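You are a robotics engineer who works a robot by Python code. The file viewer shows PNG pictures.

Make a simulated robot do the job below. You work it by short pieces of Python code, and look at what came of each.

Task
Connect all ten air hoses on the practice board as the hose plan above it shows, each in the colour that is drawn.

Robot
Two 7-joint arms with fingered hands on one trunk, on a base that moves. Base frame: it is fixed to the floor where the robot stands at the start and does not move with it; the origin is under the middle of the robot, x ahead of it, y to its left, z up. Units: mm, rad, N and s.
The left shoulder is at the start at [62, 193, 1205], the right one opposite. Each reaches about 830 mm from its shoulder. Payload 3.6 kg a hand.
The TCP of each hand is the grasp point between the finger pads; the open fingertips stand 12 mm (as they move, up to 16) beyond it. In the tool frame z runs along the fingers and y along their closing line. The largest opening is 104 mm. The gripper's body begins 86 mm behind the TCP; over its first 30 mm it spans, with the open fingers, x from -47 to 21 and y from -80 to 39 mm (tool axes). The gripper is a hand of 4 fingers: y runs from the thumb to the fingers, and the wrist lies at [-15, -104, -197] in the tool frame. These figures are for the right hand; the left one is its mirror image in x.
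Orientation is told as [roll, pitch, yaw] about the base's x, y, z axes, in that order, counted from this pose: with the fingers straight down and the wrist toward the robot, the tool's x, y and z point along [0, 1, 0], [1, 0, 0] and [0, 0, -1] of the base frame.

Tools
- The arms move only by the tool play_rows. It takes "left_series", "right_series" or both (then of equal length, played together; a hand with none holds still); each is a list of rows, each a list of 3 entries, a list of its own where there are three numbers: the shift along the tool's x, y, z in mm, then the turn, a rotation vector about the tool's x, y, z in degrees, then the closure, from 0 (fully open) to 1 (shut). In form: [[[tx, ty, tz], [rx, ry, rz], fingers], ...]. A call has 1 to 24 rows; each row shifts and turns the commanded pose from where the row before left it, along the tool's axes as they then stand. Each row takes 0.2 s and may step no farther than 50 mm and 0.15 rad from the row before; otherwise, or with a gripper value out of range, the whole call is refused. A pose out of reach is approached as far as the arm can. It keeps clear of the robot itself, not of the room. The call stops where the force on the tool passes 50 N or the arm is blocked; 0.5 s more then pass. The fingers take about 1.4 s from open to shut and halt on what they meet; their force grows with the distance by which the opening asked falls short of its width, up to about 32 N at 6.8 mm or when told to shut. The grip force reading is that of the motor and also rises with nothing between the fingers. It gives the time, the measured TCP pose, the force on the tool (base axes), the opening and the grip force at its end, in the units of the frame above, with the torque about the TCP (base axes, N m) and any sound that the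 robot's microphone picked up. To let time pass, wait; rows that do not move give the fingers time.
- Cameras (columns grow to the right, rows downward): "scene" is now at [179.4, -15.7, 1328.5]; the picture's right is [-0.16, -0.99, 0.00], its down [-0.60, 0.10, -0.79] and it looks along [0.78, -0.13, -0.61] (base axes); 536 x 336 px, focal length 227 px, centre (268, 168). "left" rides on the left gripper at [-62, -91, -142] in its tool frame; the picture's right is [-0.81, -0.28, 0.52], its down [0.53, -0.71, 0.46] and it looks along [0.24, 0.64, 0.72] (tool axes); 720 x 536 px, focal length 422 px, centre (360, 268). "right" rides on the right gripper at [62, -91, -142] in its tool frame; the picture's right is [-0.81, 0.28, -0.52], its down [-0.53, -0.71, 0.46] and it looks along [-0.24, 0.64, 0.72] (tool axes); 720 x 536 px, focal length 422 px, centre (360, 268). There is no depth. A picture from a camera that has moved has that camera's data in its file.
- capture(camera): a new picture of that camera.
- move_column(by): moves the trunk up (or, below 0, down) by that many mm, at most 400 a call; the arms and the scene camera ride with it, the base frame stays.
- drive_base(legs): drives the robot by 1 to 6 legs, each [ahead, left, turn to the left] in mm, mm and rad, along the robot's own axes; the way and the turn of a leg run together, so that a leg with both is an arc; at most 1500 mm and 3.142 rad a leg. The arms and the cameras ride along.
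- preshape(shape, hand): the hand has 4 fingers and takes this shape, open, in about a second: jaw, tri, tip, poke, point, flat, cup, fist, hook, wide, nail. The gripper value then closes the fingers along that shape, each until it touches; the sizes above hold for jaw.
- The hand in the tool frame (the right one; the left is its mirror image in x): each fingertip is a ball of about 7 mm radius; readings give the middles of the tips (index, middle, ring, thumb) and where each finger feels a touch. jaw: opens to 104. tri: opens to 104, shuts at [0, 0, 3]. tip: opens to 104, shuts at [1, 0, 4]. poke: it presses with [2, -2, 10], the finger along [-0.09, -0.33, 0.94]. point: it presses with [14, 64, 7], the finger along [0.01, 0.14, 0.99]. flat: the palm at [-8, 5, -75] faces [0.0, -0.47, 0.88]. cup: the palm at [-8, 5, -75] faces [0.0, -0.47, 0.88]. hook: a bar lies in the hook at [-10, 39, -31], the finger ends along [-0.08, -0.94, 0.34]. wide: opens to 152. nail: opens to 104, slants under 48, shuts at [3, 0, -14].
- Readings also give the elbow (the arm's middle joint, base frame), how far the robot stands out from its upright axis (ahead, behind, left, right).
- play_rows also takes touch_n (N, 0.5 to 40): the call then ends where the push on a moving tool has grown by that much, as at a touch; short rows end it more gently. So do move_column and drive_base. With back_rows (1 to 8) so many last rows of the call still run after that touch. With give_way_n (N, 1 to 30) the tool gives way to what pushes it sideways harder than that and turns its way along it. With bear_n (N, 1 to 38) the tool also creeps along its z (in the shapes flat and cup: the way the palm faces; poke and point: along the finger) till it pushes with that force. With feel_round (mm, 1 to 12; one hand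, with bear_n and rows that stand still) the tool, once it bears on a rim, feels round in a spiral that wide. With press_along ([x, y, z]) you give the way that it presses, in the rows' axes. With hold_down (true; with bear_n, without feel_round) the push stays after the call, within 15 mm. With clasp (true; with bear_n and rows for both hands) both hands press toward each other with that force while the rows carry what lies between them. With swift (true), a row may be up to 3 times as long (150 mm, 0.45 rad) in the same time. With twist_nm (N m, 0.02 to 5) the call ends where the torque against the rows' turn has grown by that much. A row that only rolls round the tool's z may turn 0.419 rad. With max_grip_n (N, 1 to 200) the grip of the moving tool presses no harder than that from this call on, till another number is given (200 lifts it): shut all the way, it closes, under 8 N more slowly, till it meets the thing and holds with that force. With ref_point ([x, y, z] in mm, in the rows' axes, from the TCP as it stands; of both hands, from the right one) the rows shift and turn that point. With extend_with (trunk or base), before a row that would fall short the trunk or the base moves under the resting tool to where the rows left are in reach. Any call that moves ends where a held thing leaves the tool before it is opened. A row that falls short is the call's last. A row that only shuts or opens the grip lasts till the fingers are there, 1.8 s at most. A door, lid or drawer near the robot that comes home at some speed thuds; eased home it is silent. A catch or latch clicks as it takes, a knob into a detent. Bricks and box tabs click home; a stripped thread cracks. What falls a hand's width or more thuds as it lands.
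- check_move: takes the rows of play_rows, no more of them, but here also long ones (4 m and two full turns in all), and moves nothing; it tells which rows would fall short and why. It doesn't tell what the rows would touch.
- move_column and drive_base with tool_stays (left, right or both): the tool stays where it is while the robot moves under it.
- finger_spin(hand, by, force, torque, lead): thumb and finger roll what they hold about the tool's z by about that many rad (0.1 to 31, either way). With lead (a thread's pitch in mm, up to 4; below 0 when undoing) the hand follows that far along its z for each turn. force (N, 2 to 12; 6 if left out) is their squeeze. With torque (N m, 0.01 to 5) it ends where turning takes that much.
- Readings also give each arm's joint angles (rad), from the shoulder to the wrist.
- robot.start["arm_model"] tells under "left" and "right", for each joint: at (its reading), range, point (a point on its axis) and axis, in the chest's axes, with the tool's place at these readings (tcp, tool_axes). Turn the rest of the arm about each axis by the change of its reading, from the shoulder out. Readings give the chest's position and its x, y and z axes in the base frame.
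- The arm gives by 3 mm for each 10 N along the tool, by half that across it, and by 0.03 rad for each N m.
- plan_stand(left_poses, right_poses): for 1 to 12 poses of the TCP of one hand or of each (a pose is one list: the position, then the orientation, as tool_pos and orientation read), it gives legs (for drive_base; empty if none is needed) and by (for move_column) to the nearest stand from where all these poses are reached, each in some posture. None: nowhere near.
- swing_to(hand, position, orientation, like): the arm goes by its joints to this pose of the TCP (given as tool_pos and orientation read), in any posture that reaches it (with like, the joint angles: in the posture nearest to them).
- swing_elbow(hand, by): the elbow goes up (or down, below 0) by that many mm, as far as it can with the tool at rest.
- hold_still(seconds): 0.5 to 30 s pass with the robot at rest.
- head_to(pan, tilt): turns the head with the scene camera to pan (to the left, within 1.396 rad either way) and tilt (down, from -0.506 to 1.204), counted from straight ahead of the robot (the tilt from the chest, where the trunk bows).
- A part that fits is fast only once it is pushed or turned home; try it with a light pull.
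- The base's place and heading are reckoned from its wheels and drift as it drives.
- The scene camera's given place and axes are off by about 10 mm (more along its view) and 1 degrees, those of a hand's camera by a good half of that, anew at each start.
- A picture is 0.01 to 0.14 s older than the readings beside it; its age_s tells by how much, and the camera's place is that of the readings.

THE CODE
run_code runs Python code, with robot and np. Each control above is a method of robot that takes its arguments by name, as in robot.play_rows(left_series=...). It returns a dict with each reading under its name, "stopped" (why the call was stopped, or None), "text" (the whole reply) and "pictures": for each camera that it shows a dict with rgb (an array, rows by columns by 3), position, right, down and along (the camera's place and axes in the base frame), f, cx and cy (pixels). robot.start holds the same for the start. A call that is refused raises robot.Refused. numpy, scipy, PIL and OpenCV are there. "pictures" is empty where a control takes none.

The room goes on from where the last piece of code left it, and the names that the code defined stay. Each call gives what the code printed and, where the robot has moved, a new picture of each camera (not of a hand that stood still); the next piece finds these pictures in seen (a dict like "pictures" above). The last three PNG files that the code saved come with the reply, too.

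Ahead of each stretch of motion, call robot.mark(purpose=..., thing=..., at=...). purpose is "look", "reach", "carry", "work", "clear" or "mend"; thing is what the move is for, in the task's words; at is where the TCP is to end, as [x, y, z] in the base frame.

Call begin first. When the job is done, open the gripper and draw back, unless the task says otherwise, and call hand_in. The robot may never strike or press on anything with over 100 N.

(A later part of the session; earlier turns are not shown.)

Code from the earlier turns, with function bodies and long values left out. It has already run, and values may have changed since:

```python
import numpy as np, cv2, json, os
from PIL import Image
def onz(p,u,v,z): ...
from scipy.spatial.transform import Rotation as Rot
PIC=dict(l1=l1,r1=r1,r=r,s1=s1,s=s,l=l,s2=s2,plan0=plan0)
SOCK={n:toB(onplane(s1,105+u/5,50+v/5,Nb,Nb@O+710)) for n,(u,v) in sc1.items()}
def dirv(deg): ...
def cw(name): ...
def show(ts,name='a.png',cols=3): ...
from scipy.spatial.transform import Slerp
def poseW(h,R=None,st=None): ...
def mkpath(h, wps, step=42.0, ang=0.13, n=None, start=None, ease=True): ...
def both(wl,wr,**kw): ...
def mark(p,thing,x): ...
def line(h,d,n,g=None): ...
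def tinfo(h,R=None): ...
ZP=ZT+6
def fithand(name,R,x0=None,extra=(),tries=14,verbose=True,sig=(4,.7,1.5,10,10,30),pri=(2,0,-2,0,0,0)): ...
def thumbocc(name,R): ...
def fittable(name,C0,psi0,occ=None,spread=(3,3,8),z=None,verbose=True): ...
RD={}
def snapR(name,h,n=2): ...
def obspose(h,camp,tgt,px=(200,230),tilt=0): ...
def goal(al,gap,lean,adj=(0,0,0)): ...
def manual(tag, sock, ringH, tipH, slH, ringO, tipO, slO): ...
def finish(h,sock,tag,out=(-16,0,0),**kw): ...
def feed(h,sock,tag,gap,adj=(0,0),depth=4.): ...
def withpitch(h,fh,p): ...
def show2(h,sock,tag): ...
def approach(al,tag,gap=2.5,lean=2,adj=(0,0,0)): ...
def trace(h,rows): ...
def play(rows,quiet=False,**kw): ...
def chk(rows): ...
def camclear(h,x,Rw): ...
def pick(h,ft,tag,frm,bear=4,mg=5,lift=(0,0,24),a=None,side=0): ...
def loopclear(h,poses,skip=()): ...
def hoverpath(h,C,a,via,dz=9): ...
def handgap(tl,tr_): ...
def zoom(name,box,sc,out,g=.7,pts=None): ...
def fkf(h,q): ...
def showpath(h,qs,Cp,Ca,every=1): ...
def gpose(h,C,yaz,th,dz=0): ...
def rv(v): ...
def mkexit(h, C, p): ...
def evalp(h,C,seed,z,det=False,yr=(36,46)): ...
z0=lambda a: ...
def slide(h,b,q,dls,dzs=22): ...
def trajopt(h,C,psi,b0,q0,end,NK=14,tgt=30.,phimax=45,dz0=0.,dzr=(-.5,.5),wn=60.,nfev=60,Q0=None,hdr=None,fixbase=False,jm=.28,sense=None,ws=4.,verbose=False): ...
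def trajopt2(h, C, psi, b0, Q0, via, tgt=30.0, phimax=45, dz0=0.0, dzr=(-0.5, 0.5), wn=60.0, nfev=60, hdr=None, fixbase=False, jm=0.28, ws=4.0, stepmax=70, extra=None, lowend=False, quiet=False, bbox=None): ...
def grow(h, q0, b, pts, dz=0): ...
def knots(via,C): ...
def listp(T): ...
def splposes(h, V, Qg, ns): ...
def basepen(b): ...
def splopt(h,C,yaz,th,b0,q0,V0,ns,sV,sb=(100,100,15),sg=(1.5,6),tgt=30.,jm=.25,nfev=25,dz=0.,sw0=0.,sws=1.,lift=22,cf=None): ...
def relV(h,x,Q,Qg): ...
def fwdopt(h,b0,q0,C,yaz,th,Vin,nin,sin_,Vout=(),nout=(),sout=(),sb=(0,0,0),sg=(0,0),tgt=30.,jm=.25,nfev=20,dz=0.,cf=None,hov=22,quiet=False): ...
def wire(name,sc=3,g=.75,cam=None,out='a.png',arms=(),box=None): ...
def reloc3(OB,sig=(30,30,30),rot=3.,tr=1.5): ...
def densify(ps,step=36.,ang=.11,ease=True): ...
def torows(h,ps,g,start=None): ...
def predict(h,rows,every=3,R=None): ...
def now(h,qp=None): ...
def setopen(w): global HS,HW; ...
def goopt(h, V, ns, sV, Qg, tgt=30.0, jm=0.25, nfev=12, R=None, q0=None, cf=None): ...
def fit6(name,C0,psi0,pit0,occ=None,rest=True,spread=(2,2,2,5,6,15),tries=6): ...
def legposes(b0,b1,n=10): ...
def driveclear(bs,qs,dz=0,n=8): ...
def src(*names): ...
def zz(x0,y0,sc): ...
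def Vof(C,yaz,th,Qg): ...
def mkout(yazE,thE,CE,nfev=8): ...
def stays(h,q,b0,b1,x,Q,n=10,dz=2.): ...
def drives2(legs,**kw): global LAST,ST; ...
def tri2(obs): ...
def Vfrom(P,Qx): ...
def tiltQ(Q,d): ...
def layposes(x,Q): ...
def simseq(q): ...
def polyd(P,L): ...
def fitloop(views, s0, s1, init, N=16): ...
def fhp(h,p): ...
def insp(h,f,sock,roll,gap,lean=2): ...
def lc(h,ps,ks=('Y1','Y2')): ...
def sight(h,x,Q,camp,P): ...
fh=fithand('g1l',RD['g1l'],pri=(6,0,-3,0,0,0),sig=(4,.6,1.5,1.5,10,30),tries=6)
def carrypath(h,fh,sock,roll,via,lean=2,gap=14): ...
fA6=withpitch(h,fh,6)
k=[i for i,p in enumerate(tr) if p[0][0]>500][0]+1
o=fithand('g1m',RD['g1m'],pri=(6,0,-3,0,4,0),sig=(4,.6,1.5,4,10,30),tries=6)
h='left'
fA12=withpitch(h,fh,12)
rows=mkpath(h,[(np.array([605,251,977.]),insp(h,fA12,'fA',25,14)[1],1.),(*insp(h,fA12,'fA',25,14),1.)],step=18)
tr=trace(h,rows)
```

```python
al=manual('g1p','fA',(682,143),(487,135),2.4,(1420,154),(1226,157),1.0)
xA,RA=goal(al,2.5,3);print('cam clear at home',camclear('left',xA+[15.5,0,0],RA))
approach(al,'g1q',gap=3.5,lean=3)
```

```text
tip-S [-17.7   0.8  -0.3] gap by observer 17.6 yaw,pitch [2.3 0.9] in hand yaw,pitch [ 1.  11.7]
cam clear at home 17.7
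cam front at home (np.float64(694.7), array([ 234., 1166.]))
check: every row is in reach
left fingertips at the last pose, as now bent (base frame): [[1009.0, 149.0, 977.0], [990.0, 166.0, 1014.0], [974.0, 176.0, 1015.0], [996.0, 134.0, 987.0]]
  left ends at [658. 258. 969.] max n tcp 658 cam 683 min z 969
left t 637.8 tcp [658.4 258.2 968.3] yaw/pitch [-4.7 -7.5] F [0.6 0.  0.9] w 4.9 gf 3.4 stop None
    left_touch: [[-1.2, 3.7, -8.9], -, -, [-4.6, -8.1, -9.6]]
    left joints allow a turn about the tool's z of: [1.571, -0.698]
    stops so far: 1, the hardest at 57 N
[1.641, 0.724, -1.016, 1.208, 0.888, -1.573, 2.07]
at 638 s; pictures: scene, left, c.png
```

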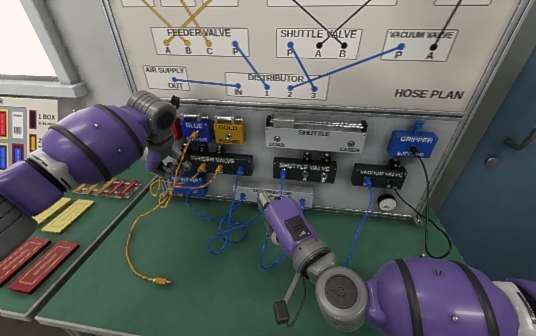

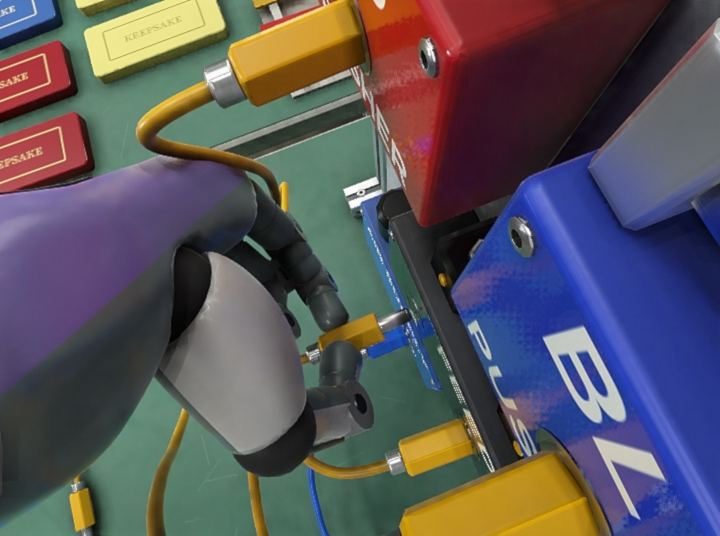

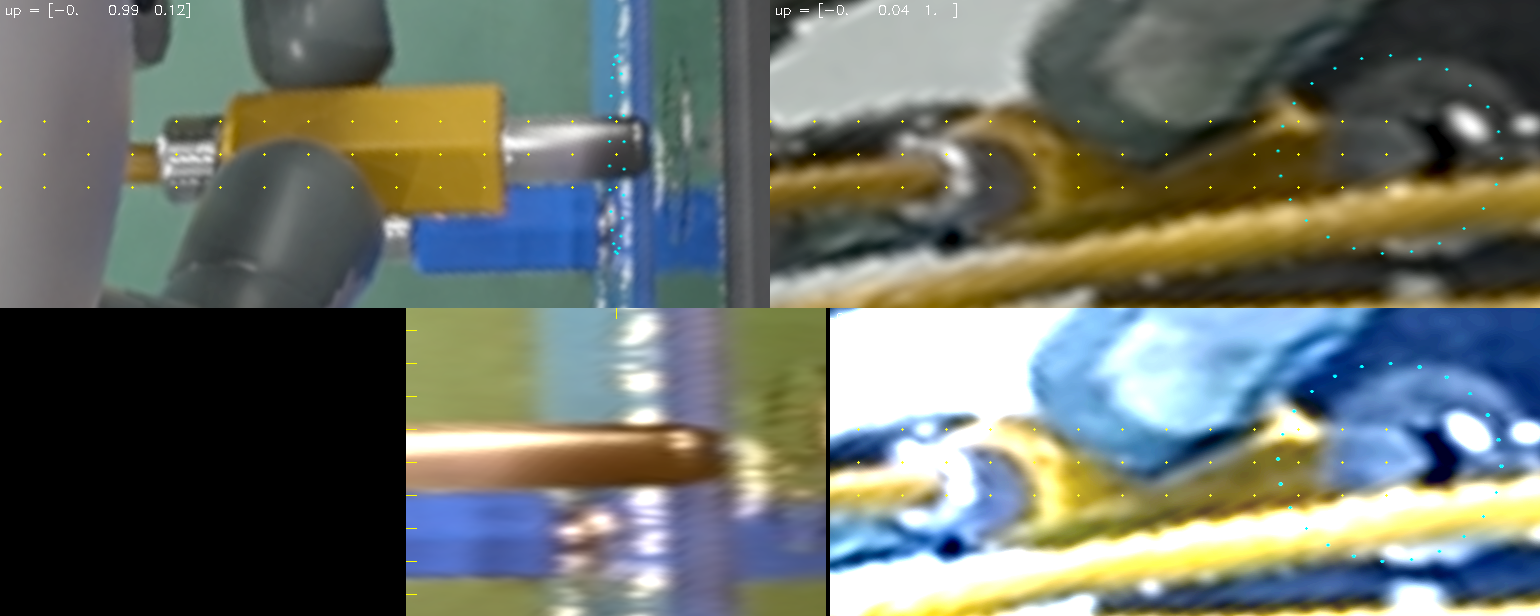

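```python
ims=feed('left','fA','g1r',3.0,(-0.2,-0.3))
```

```text
left t 639.5 tcp [664.7 258.8 967. ] yaw/pitch [-4.7 -7.5] F [-2.2 -0.8  0. ] w 4.9 gf 3.4 stop None
    left_touch: [[-1.1, 4.0, -9.0], -, -, [-3.8, -8.1, -9.3]]
    left joints allow a turn about the tool's z of: [1.396, -0.524]
    stops so far: 1, the hardest at 57 N
  tips W [663.7 272.8 975. ] [662.3 253.6 985.7] tool [-3.2, 9.4, -12.8] [-2.8, -12.6, -14.7] M [-0.01 -0.04 -0.01]
at 640 s; pictures: scene, left, a.png
```

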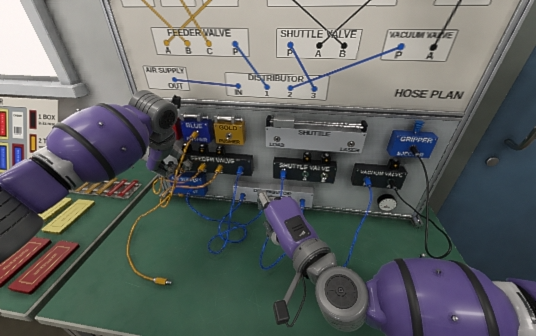

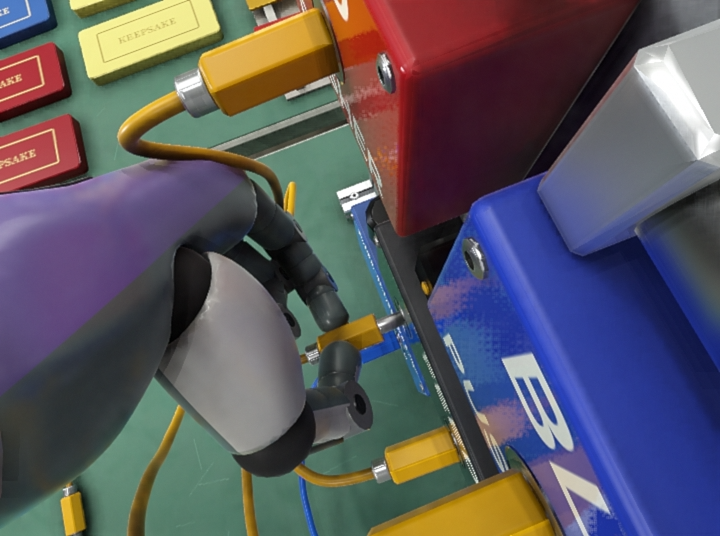

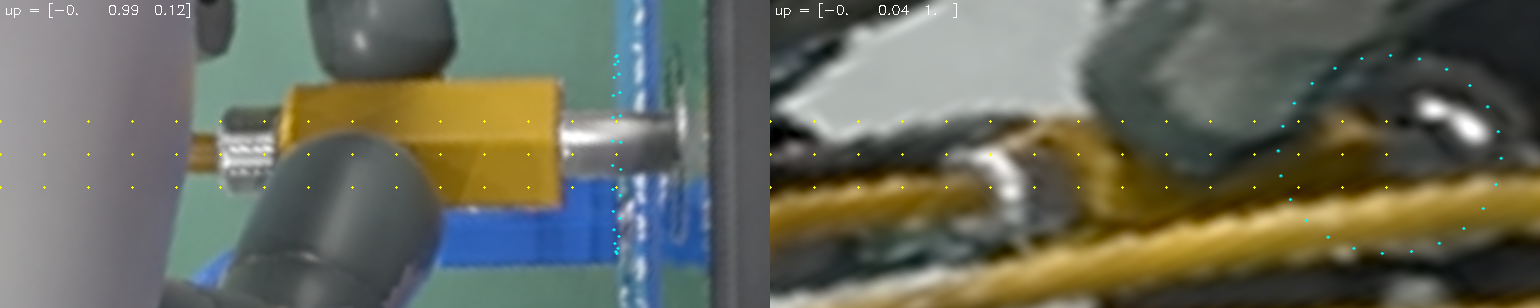

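```python
w=finish('left','fA','g1s',out=(-30,0,0),lat=(.35,.75),lean=3);print(w)
```

```text
left t 643.3 tcp [677.5 257.7 968.7] yaw/pitch [-3.4 -5. ] F [-14.6   0.8   0. ] w 2.1 gf 25.6 stop None
    left_touch: [[-2.4, 3.6, -8.9], -, -, [-1.1, -7.0, -10.0]]
    left joints allow a turn about the tool's z of: [1.396, -0.524]
    stops so far: 1, the hardest at 57 N
  tips W [675.3 271.6 976.4] [670.6 253.  986.4] tool [-2.7, 9.3, -12.7] [0.9, -11.8, -15.6] M [ 0.04 -0.08  0.06]
NO SNAP
None
at 643 s; pictures: scene, left, a.png
```

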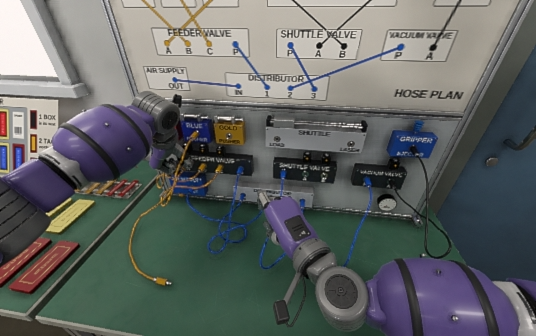

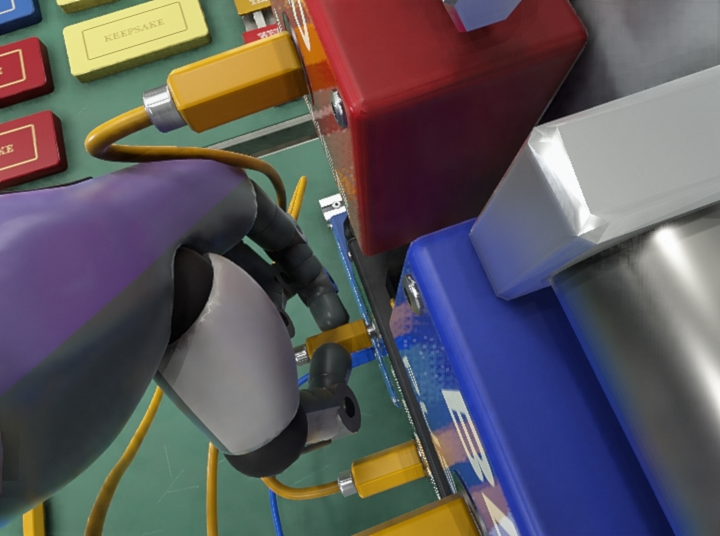

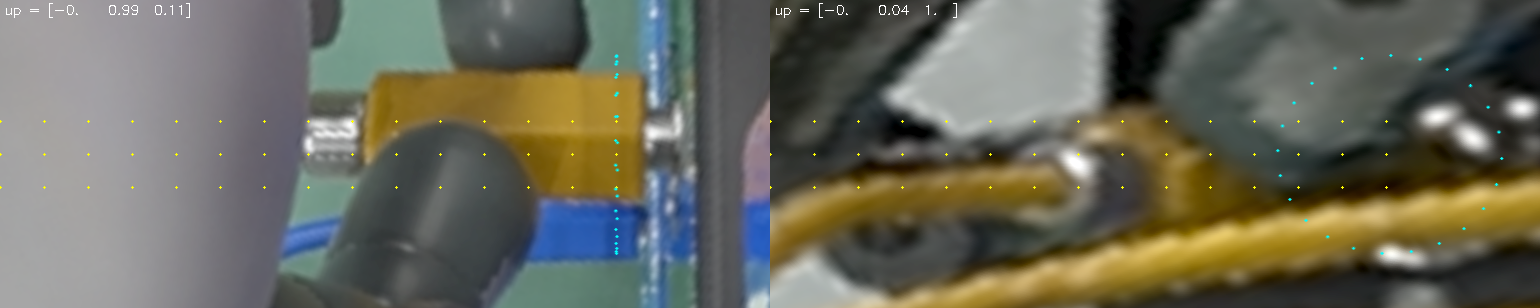

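```python
w=finish('left','fA','g1t',out=(-30,0,0),lat=(0,0),lean=0,d=7,tn=10,wait=0);print(w)
```

```text
left t 644.9 tcp [680.4 258.3 969. ] yaw/pitch [-3.3 -5.2] F [-9.7 -0.3  2.2] w 2.1 gf 26.5 stop stopped in row 4 (left hand): the force on the tool changed by as much as was asked; the commanded pose now lies on the row's line, as far along as the tool got
    left_touch: [[-1.5, 4.0, -7.7], -, -, [0.1, -6.8, -10.2]]
    left joints allow a turn about the tool's z of: [1.396, -0.524]
    heard: snap
    stops so far: 1, the hardest at 57 N
    stopped in row 4 (left hand): the force on the tool changed by as much as was asked; the commanded pose now lies on the row's line, as far along as the tool got
  tips W [678.3 272.1 976.7] [672.8 253.2 986. ] tool [-2.7, 9.3, -12.7] [2.0, -11.8, -15.2] M [-0.01 -0.04  0.05]
left t 646.2 tcp [678.5 258.3 968.9] yaw/pitch [-3.4 -4.5] F [10.1  0.3  0. ] w 1.5 gf 26.4 stop None
    left_touch: [[-3.5, 3.5, -7.0], -, -, [-2.4, -7.1, -9.7]]
    left joints allow a turn about the tool's z of: [1.571, -0.698]
    stops so far: 1, the hardest at 57 N
  hand moved [-1.9  0.  -0.1]
(array([653.42, 270.94, 995.96]), array([[-0.92,  0.02,  0.38],
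       [-0.14,  0.91, -0.4 ],
       [-0.35, -0.42, -0.83]]), 0.79)
at 647 s; pictures: scene, left, a.png
```

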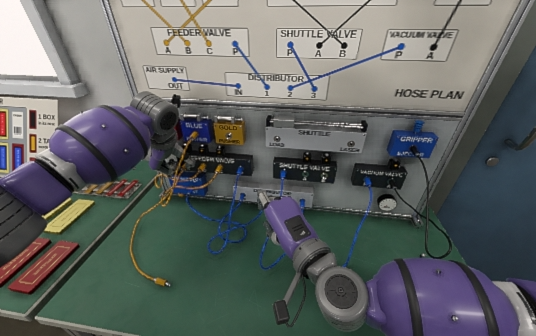

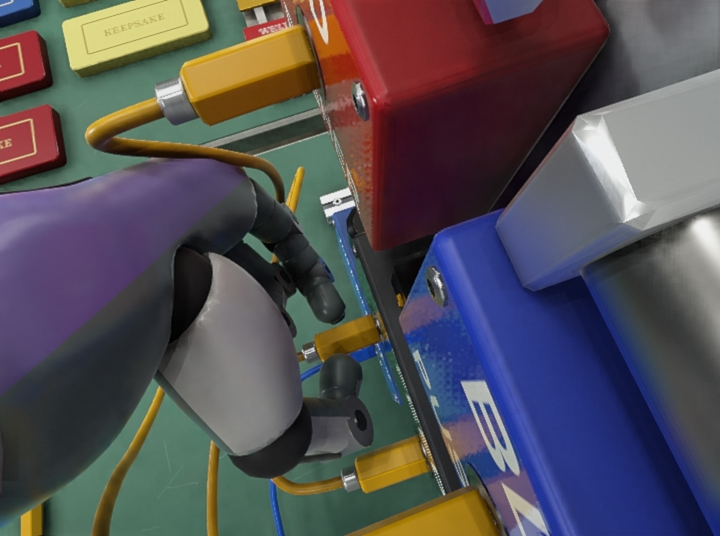

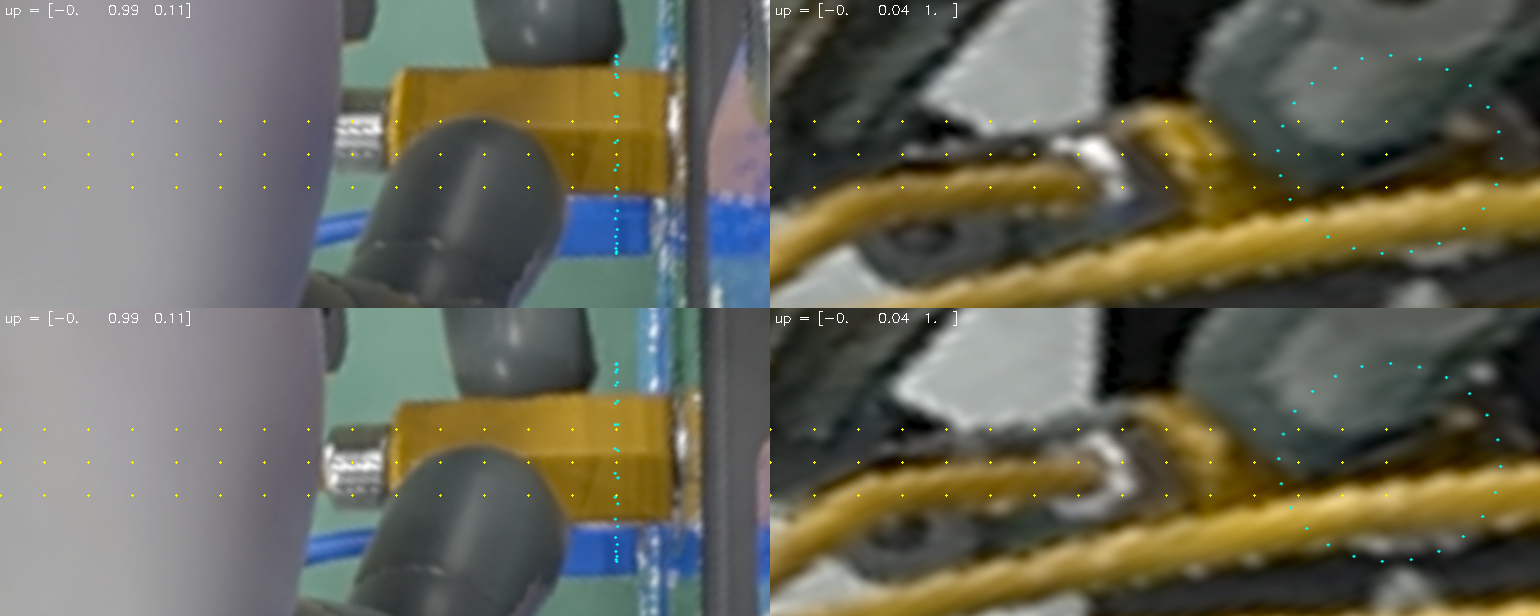

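```python
snapR('g2s','scene',3);snapR('g2r','right',3);zoom('g2s',(90,120,260,310),6,'a.png',g=.8);Image.fromarray(cv2.resize(PIC['g2r']['rgb'][:420,:420],None,fx=2.5,fy=2.5,interpolation=cv2.INTER_CUBIC)).save('b.png')
```

```text
at 647 s; pictures: a.png, b.png
```

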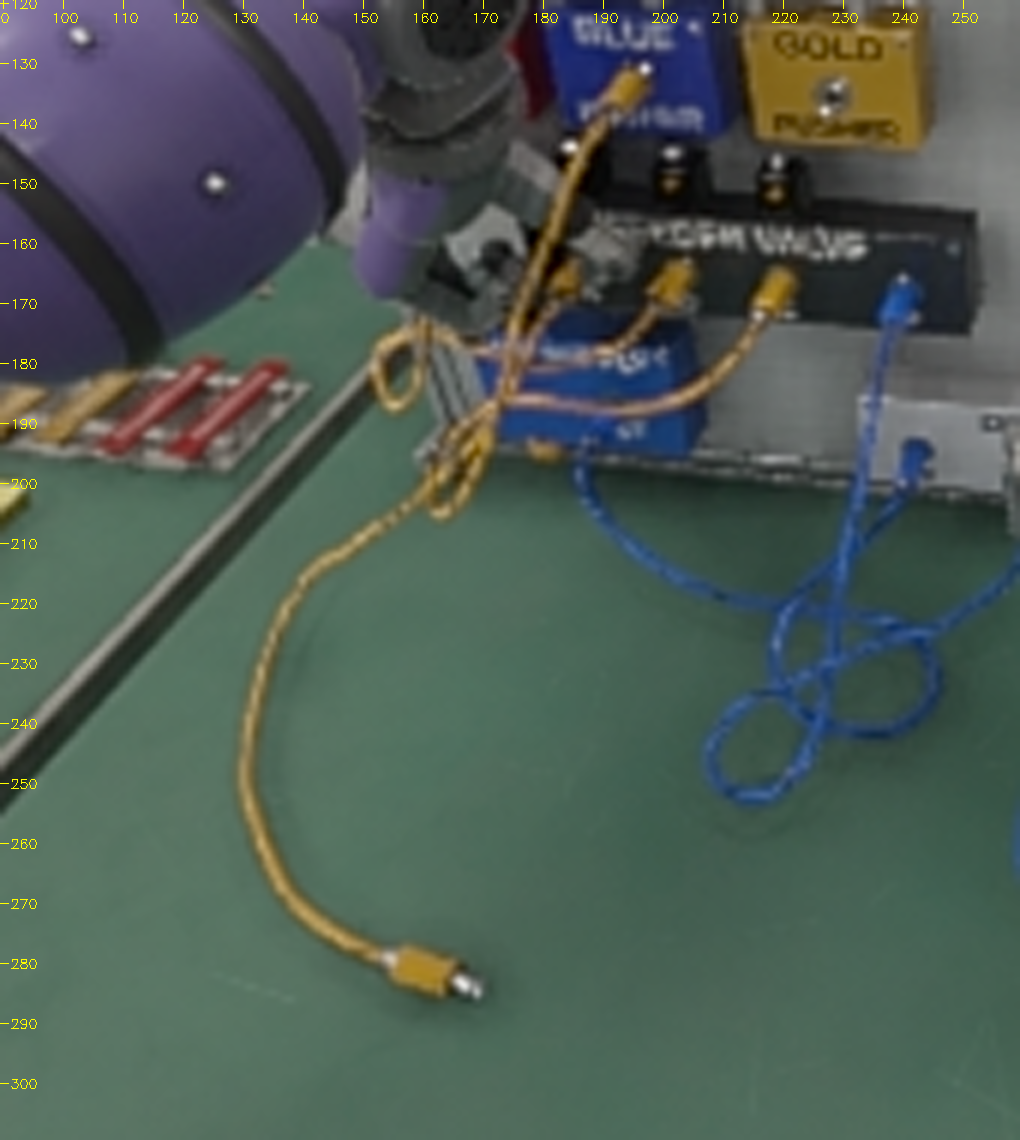

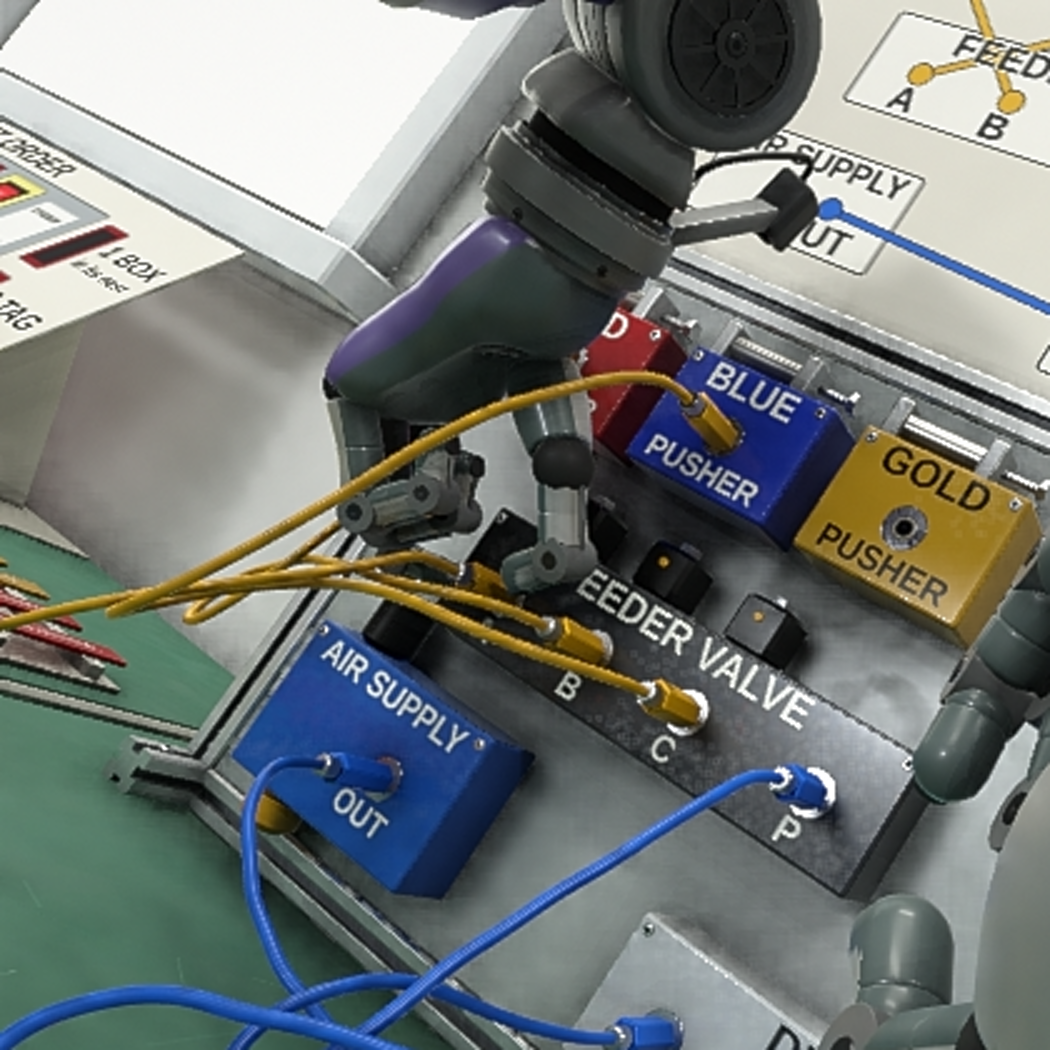

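```python
h='left';z6=zz(90,120,6);cS=cw('g2s');CB=onz(cS,*z6(422,971),ZP+1);tB=onz(cS,*z6(478,990),ZP);rB=onz(cS,*z6(385,958),ZP);psiB=np.degrees(np.arctan2(*(tB-rB)[[1,0]]));print(CB,psiB)
CB=CB+[-3,-3,0];CB[2]=ZP;aB=dirv(psiB)
via=[(np.array([650,256,982.]),0),(np.array([590,250,1000.]),0),(np.array([510,246,1018.]),.08),(np.array([425,240,985.]),.5),(np.array([405,238,905.]),.9)]
wl=hoverpath(h,CB,aB,via,dz=12)
xo,Ro=obspose('right',np.array([385,-150,1065.]),SOCK['GOLD'],tilt=0);print('observer',xo.round(0),{k:v[0] for k,v in loopclear('right',[(xo,Ro)]).items() if v[0]<90})
xG,RG=insp(h,fhp(h,12),'GOLD',30,14);print('sight',sight(h,xG,RG,np.array([385,-150,1065.]),SOCK['GOLD']-[14,0,0]),'gap',handgap([(xG,RG)],[(xo,Ro)]),lc(h,[(xG,RG),(xG+[27,0,0],RG)]))
rows=both(wl,[(xo,Ro,None)],step=30);tr=trace(h,rows[h]);print([min(lc(h,[p]).values()) for p in tr],min(handgap(tr,trace('right',rows['right']))));qs=predict(h,rows[h],every=0);print(qs[-1].round(2));t=chk(rows)
```

```text
[427.91 238.16 827.8 ] -98.8841124673359
observer [ 558. -100. 1066.] {}
sight (9.2, 88.4) gap [189] {'Y1': 91, 'Y2': 22}
[-8, -10, -4, -6, 5, 27, 39, 43, 44, 45, 43, 41, 39, 36, 31, 28, 30, 36, 33, 40, 50] 206
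  least clearance -108.2 rail 155.1 bench 84.2 joint margin 0.18 err 5.4
[ 0.92  1.42 -1.1   1.81  1.91 -0.32 -0.1 ]
check: every row is in reach
left fingertips at the last pose, as now bent (base frame): [[815.0, 241.0, 839.0], [818.0, 276.0, 868.0], [827.0, 292.0, 867.0], [786.0, 268.0, 840.0]]
right fingertips at the last pose, as now bent (base frame): [[715.0, -100.0, 1090.0], [676.0, -113.0, 1088.0], [668.0, -130.0, 1090.0], [693.0, -102.0, 1059.0]]
  left ends at [426. 237. 827.] max n tcp 662 cam 678 min z 827
  right ends at [ 558. -100. 1066.] max n tcp 558 cam 382 min z 981
at 647 s; pictures: scene, left
```

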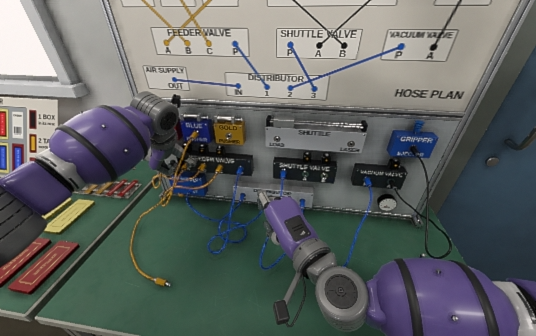

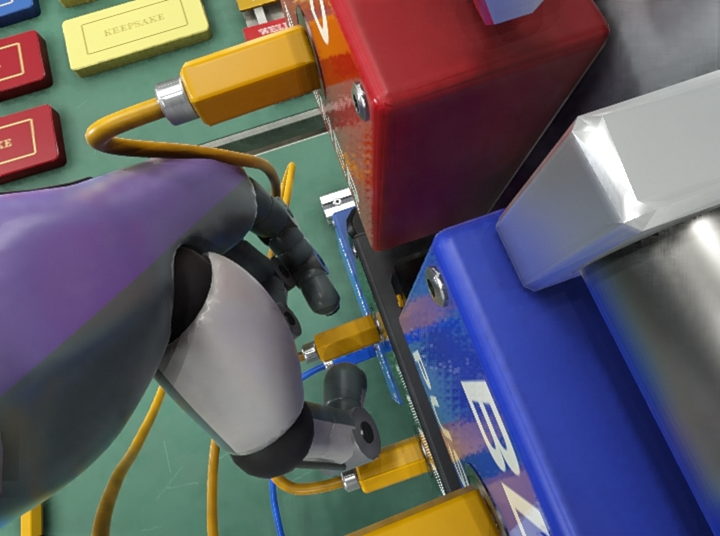

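```python
k=[i for i,p in enumerate(tr) if p[0][2]<900 ][0];print(k,len(tr))
mark('clear','hose plug in port A',np.array([510,246,1018.]));R=play({a:v[:7] for a,v in rows.items()},quiet=True)
mark('reach','other plug of the yellow hose',tr[-1][0]-[0,0,11]);R=play({a:v[7:k] for a,v in rows.items()});rest={a:v[k:] for a,v in rows.items()}
snapR('g2N',h);snapR('g2s2','scene',3);zoom('g2s2',(70,120,260,330),5,'a.png',g=.8)
```

```text
17 21
left t 651.8 tcp [404.6 240.5 918.2] yaw/pitch [-84.6   2.4] F [-0.2 -0.1 -0.5] w 22.0 gf 0.1 stop None
    left joints allow a turn about the tool's z of: [0.0, -2.443]
    right joints allow a turn about the tool's z of: [2.269, -0.524]
    stops so far: 1, the hardest at 57 N
right t 651.8 tcp [ 551.4  -79.8 1051.5] yaw/pitch [102.2 -14.8] F [0.1 0.3 0.1] w 22.2 gf 0.2 stop None
    left joints allow a turn about the tool's z of: [0.0, -2.443]
    right joints allow a turn about the tool's z of: [2.269, -0.524]
    stops so far: 1, the hardest at 57 N
at 652 s; pictures: scene, right, left, a.png
```

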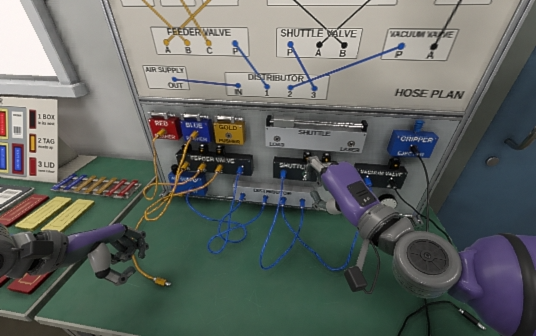

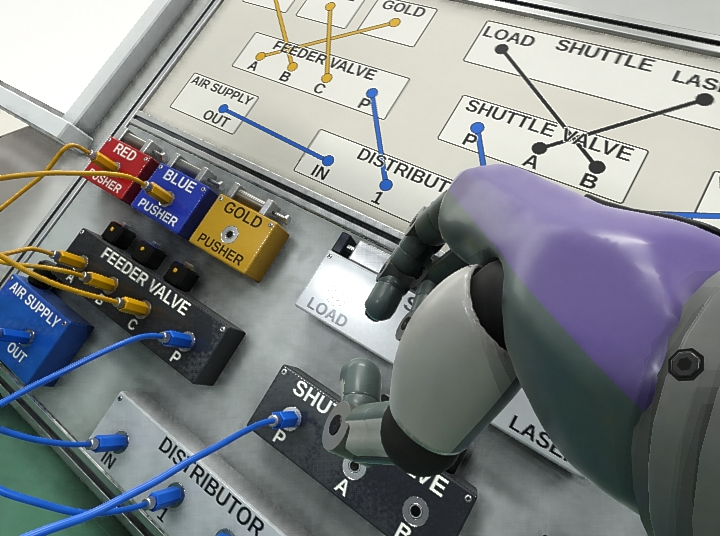

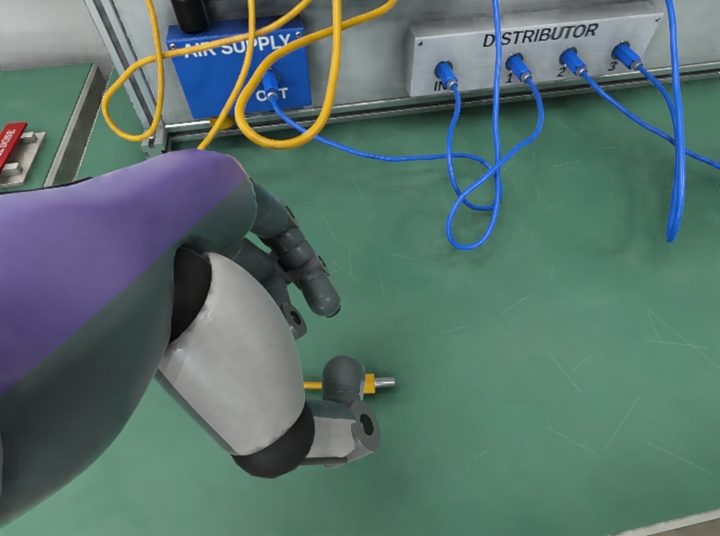

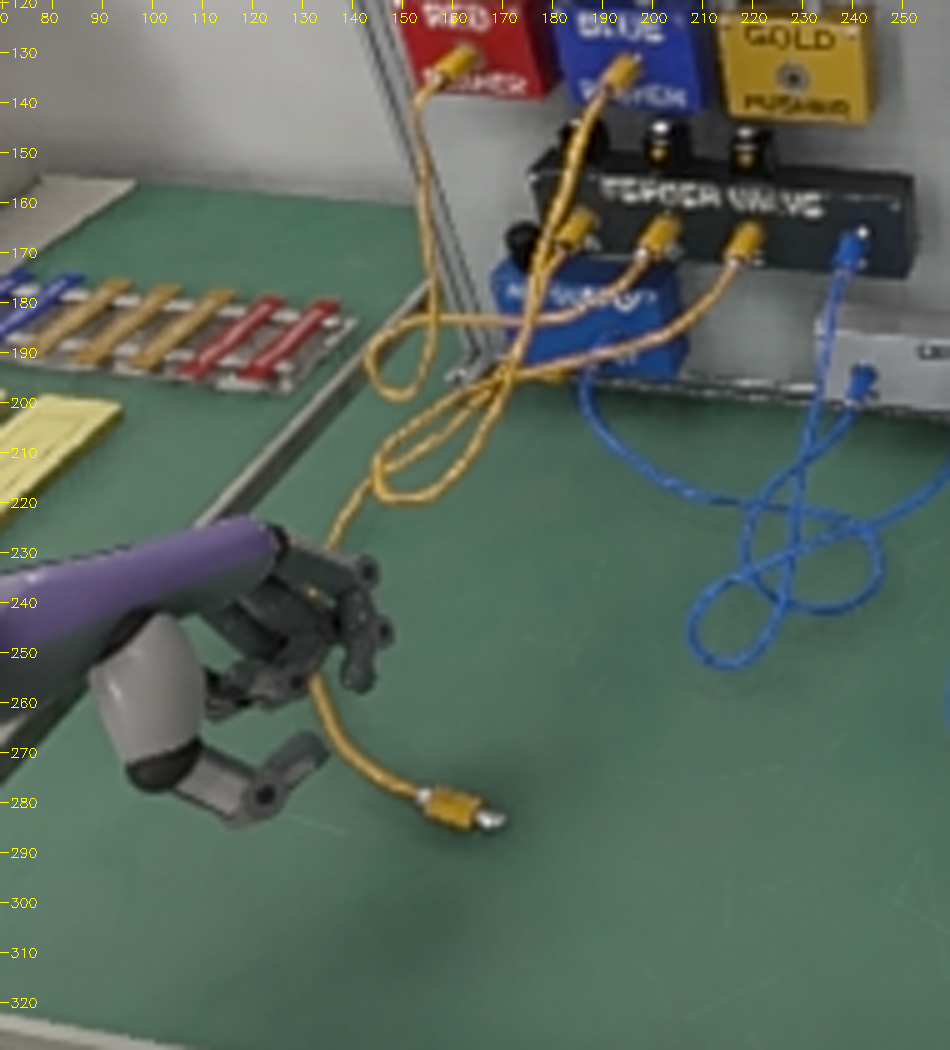

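```python
h='left';print('nose tip',onz(cw('g2N'),395,382.5,ZP),'expected',CB+aB*25.2)
R=play(rest);snapR('g2A',h);snapR('g2O','right');tinfo(h)
ftB=fit6('g2A',CB,psiB,0,occ=thumbocc('g2A',RD['g2A']),rest=True,spread=(3,3,1.5,5,6,15),tries=5);show([ftB['img']],'a.png',1)
```

```text
nose tip [423.59 209.63 826.8 ] expected [421.01 210.27 826.8 ]
left t 653.0 tcp [426.2 237.4 826.7] yaw/pitch [-99.3   0.1] F [-0.8 -0.3 -0.4] w 22.0 gf 0.0 stop None
    left joints allow a turn about the tool's z of: [0.0, 0.0]
    right joints allow a turn about the tool's z of: [2.269, -0.524]
    stops so far: 1, the hardest at 57 N
right t 653.0 tcp [ 556.2 -100.1 1065.2] yaw/pitch [102.  -14.3] F [ 1.1 -1.1 -0.5] w 22.2 gf 0.0 stop None
    left joints allow a turn about the tool's z of: [0.0, 0.0]
    right joints allow a turn about the tool's z of: [2.269, -0.524]
    stops so far: 1, the hardest at 57 N
  tips W [444.1 237.4 840.3] [409.  245.6 840.3] tool [-3.8, 17.7, -13.3] [-1.7, -18.3, -14.6] M [ 0.01  0.01 -0.01]
g2A -794 C [427.6 234.4 827.9] psi -101.2 pitch 3.6 spin 4 low 0.3
g2A -793 C [427.5 234.4 828.1] psi -101.2 pitch 3.8 spin 3 low 0.5
g2A -786 C [427.2 234.2 828.5] psi -102.8 pitch 6.4 spin 4 low 0.3
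at 653 s; pictures: scene, right, left, a.png
```

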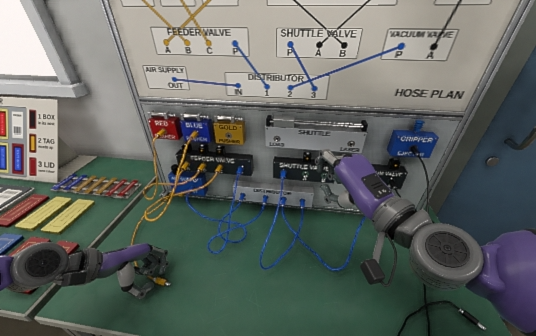

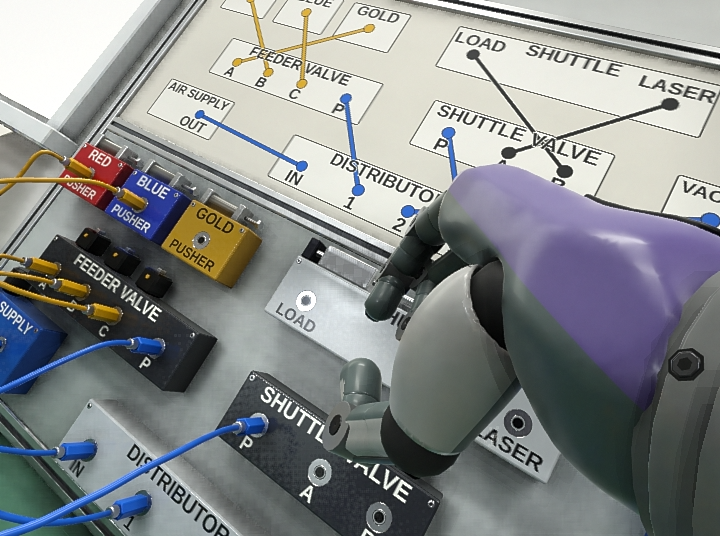

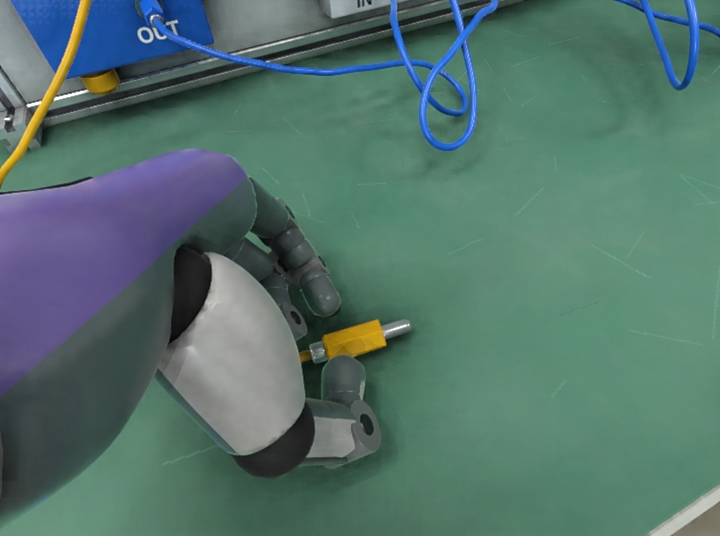

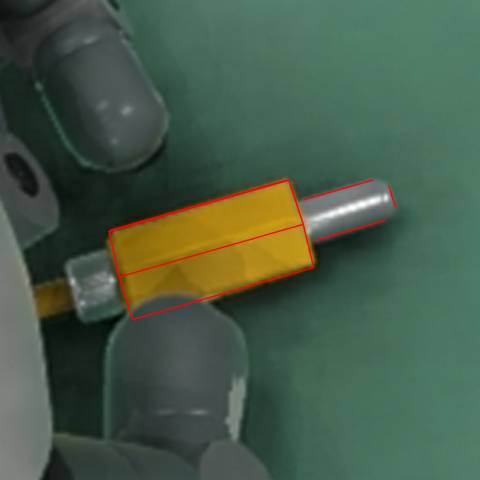

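```python
ft=fittable('g2A',ftB['C'],ftB['psi'],thumbocc('g2A',RD['g2A']),spread=(1.5,1.5,3))
fh=pick('left',ft,'g2','g2A')
```

```text
g2A plug [428.3 234.3 826.8] psi -98.8 spin 3 score [-765, -764, -764, -763, -763]
left t 655.5 tcp [430.5 234.2 814.8] yaw/pitch [-98.7  -0. ] F [ 0.6 -1.3  3. ] w 9.6 gf 5.0 stop None
    left_touch: [[-0.3, 10.0, -9.4], -, -, [-2.2, -9.0, -14.4]]
    left joints allow a turn about the tool's z of: [0.0, 0.0]
    stops so far: 1, the hardest at 57 N
  tips W [440.2 235.4 828.6] [415.7 241.1 830. ] tool [-4.1, 9.4, -13.4] [-3.1, -15.6, -15.6] M [ 0.01 -0.02  0.  ]
left t 656.5 tcp [428.6 234.5 835.9] yaw/pitch [-98.7  -0. ] F [ 0.  -0.2  0.1] w 6.7 gf 2.4 stop None
    left_touch: [[-3.2, 5.4, -12.9], -, -, [-4.0, -7.1, -15.0]]
    left joints allow a turn about the tool's z of: [0.0, 0.0]
    stops so far: 1, the hardest at 57 N
  tips W [439.1 236.  848.8] [416.5 240.8 850. ] tool [-3.3, 10.2, -12.8] [-2.7, -12.9, -14.5] M [-0.01  0.02  0.02]
along,left,up,yaw,pitch,spin [ 4.7  0.1 -0.7 -3.1 -7.1  4.9]
along,left,up,yaw,pitch,spin [ 5.3 -0.3 -1.8 -2.4 -5.1  9.5]
at 657 s; pictures: scene, left, a.png
```

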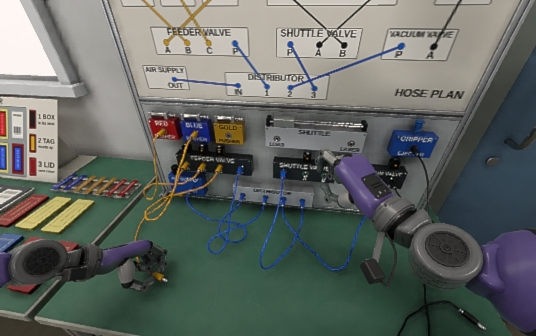

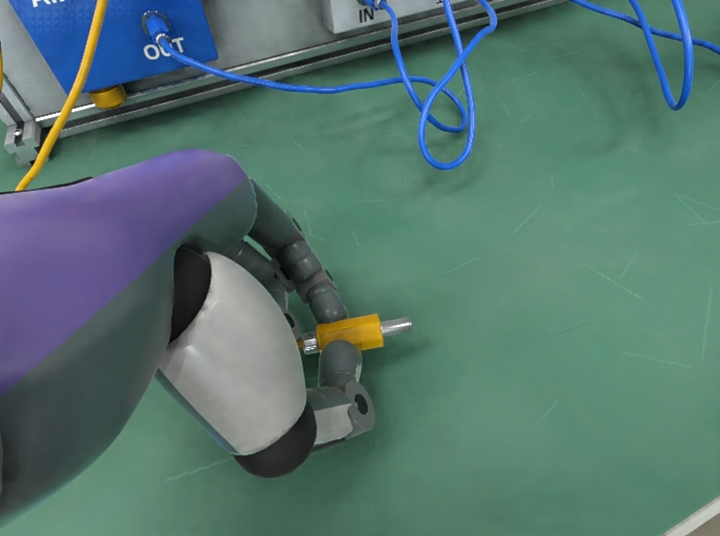

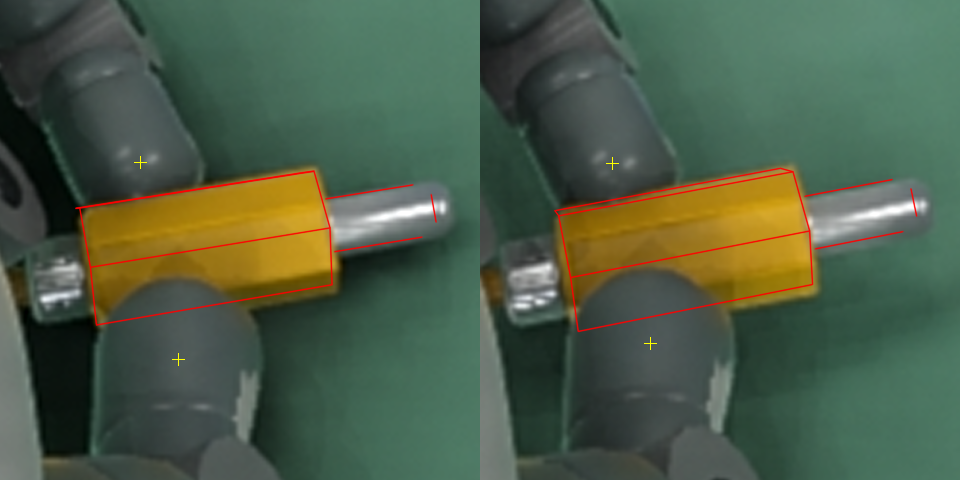

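```python
h='left';fG=withpitch(h,fh,8)
rows,x1=carrypath(h,fG,'GOLD',30,[((408,236,925),.3),((412,232,1020),.65),((460,190,1085),.9),((540,135,1085),1.),((605,121,1071),1.)]);tr=trace(h,rows)
print(x1.round(0),len(rows),[min(lc(h,[p]).values()) for p in tr],min(handgap(tr,[poseW('right')]*len(tr))),'cam',camclear(h,tr[-1][0]+[27,0,0],tr[-1][1]));qs=predict(h,rows,every=0);print(qs[-1].round(2))
if 'every row' in chk({h:rows}):
    mark('carry','yellow hose plug to the GOLD pusher',x1+[26,0,0]);R=play({h:rows},max_grip_n=6);tinfo(h);show2(h,'GOLD','g2p')
```

```text
[ 644.  120. 1069.] 23 [39, 36, 37, 38, 34, 34, 38, 43, 51, 62, 75, 88, 100, 105, 100, 87, 73, 62, 52, 38, 29, 27, 26] 174 cam 26.5
  least clearance -38.1 rail 223.3 bench 99.0 joint margin -0.04 err 4.8
[ 1.78  0.54 -0.96  1.38  0.94 -1.87  2.4 ]
check: every row is in reach
left fingertips at the last pose, as now bent (base frame): [[920.0, 44.0, 1076.0], [900.0, 62.0, 1112.0], [885.0, 70.0, 1114.0], [909.0, 28.0, 1089.0]]
  left ends at [ 644.  120. 1069.] max n tcp 644 cam 664 min z 845
left t 661.6 tcp [ 645.6  118.6 1069. ] yaw/pitch [-2.3 -6. ] F [ 0.6  0.7 -0.8] w 6.7 gf 2.9 stop None
    left_touch: [[-2.5, 4.6, -13.7], -, -, [-4.1, -6.9, -14.8]]
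    left joints allow a turn about the tool's z of: [1.92, -1.222]
    stops so far: 1, the hardest at 57 N
  tips W [ 644.5  134.2 1077.1] [ 643.   114.6 1088. ] tool [-4.6, 9.5, -14.1] [-2.7, -12.9, -14.5] M [-0.03 -0.02  0.  ]
at 662 s; pictures: scene, left, c.png
```

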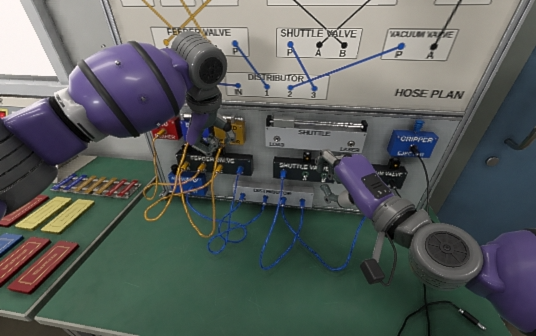

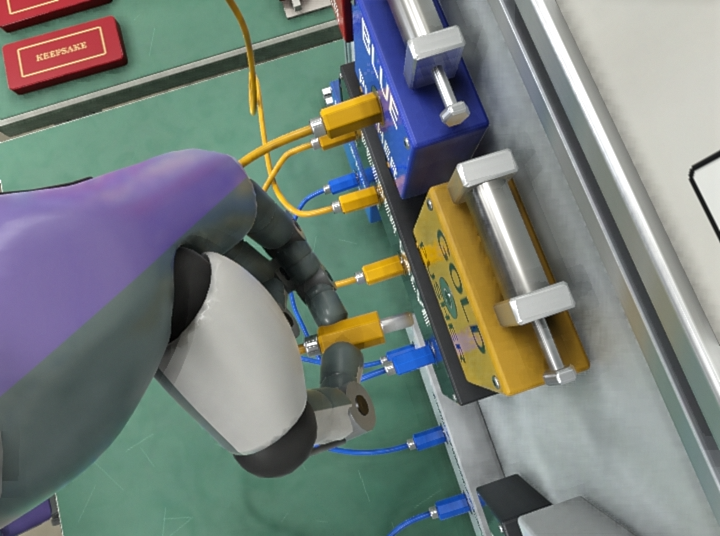

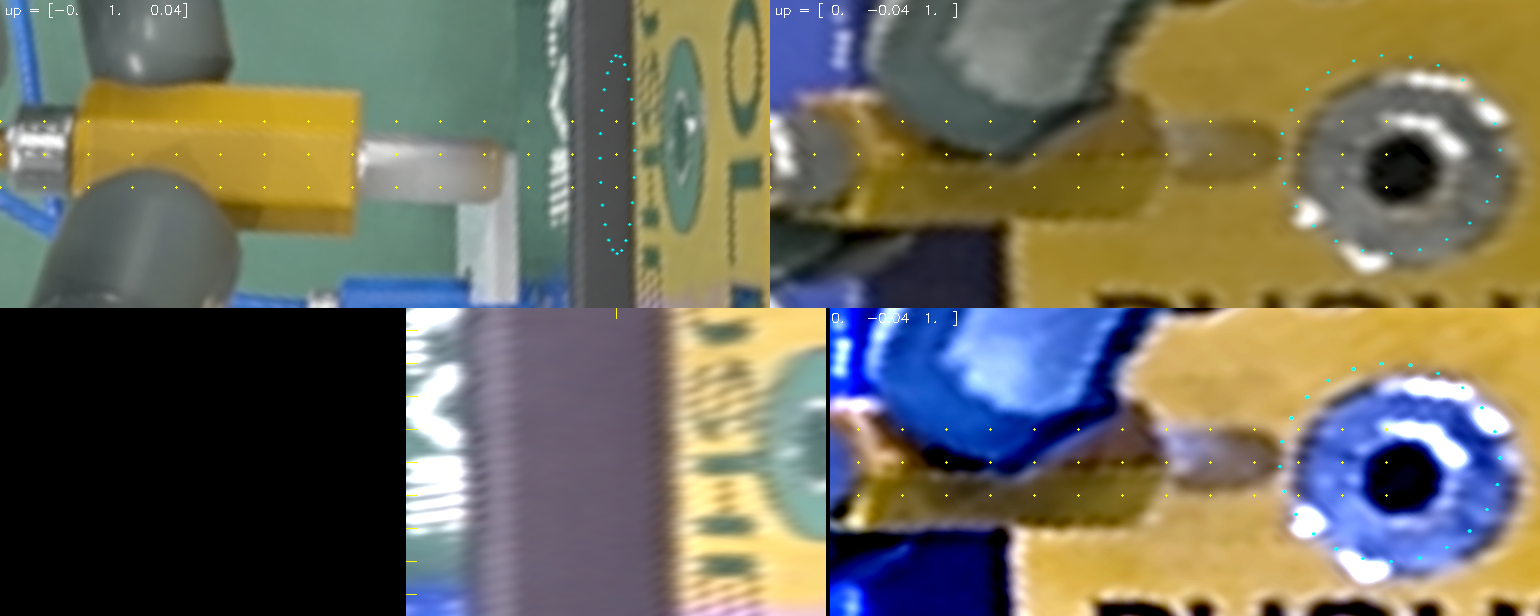

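```python
al=manual('g2p','GOLD',(683,136),(503,173),-3.0,(1402,170),(1255,151),1.1)
xA,RA=goal(al,2.5,3);print('cam clear at home',camclear('left',xA+[15.5,0,0],RA))
approach(al,'g2q',gap=3.2,lean=3)
```

```text
tip-S [-16.4  -3.4   1.6] gap by observer 13.4 yaw,pitch [-3.  1.] in hand yaw,pitch [-4.2  5.4]
cam clear at home 33.0
cam front at home (np.float64(685.0), array([ 114., 1266.]))
check: every row is in reach
left fingertips at the last pose, as now bent (base frame): [[930.0, 37.0, 1074.0], [910.0, 55.0, 1110.0], [893.0, 63.0, 1110.0], [920.0, 20.0, 1087.0]]
  left ends at [ 659.  120. 1067.] max n tcp 659 cam 675 min z 1067
left t 663.0 tcp [ 659.1  120.3 1067.1] yaw/pitch [ 2.4 -4.1] F [-0.4 -0.  -0.7] w 6.7 gf 3.1 stop None
    left_touch: [[-2.6, 3.6, -12.5], -, -, [-4.3, -7.0, -14.4]]
    left joints allow a turn about the tool's z of: [2.094, -1.047]
    stops so far: 1, the hardest at 57 N
[1.939, 0.562, -1.246, 1.326, 1.096, -1.724, 2.539]
at 663 s; pictures: scene, left, c.png
```

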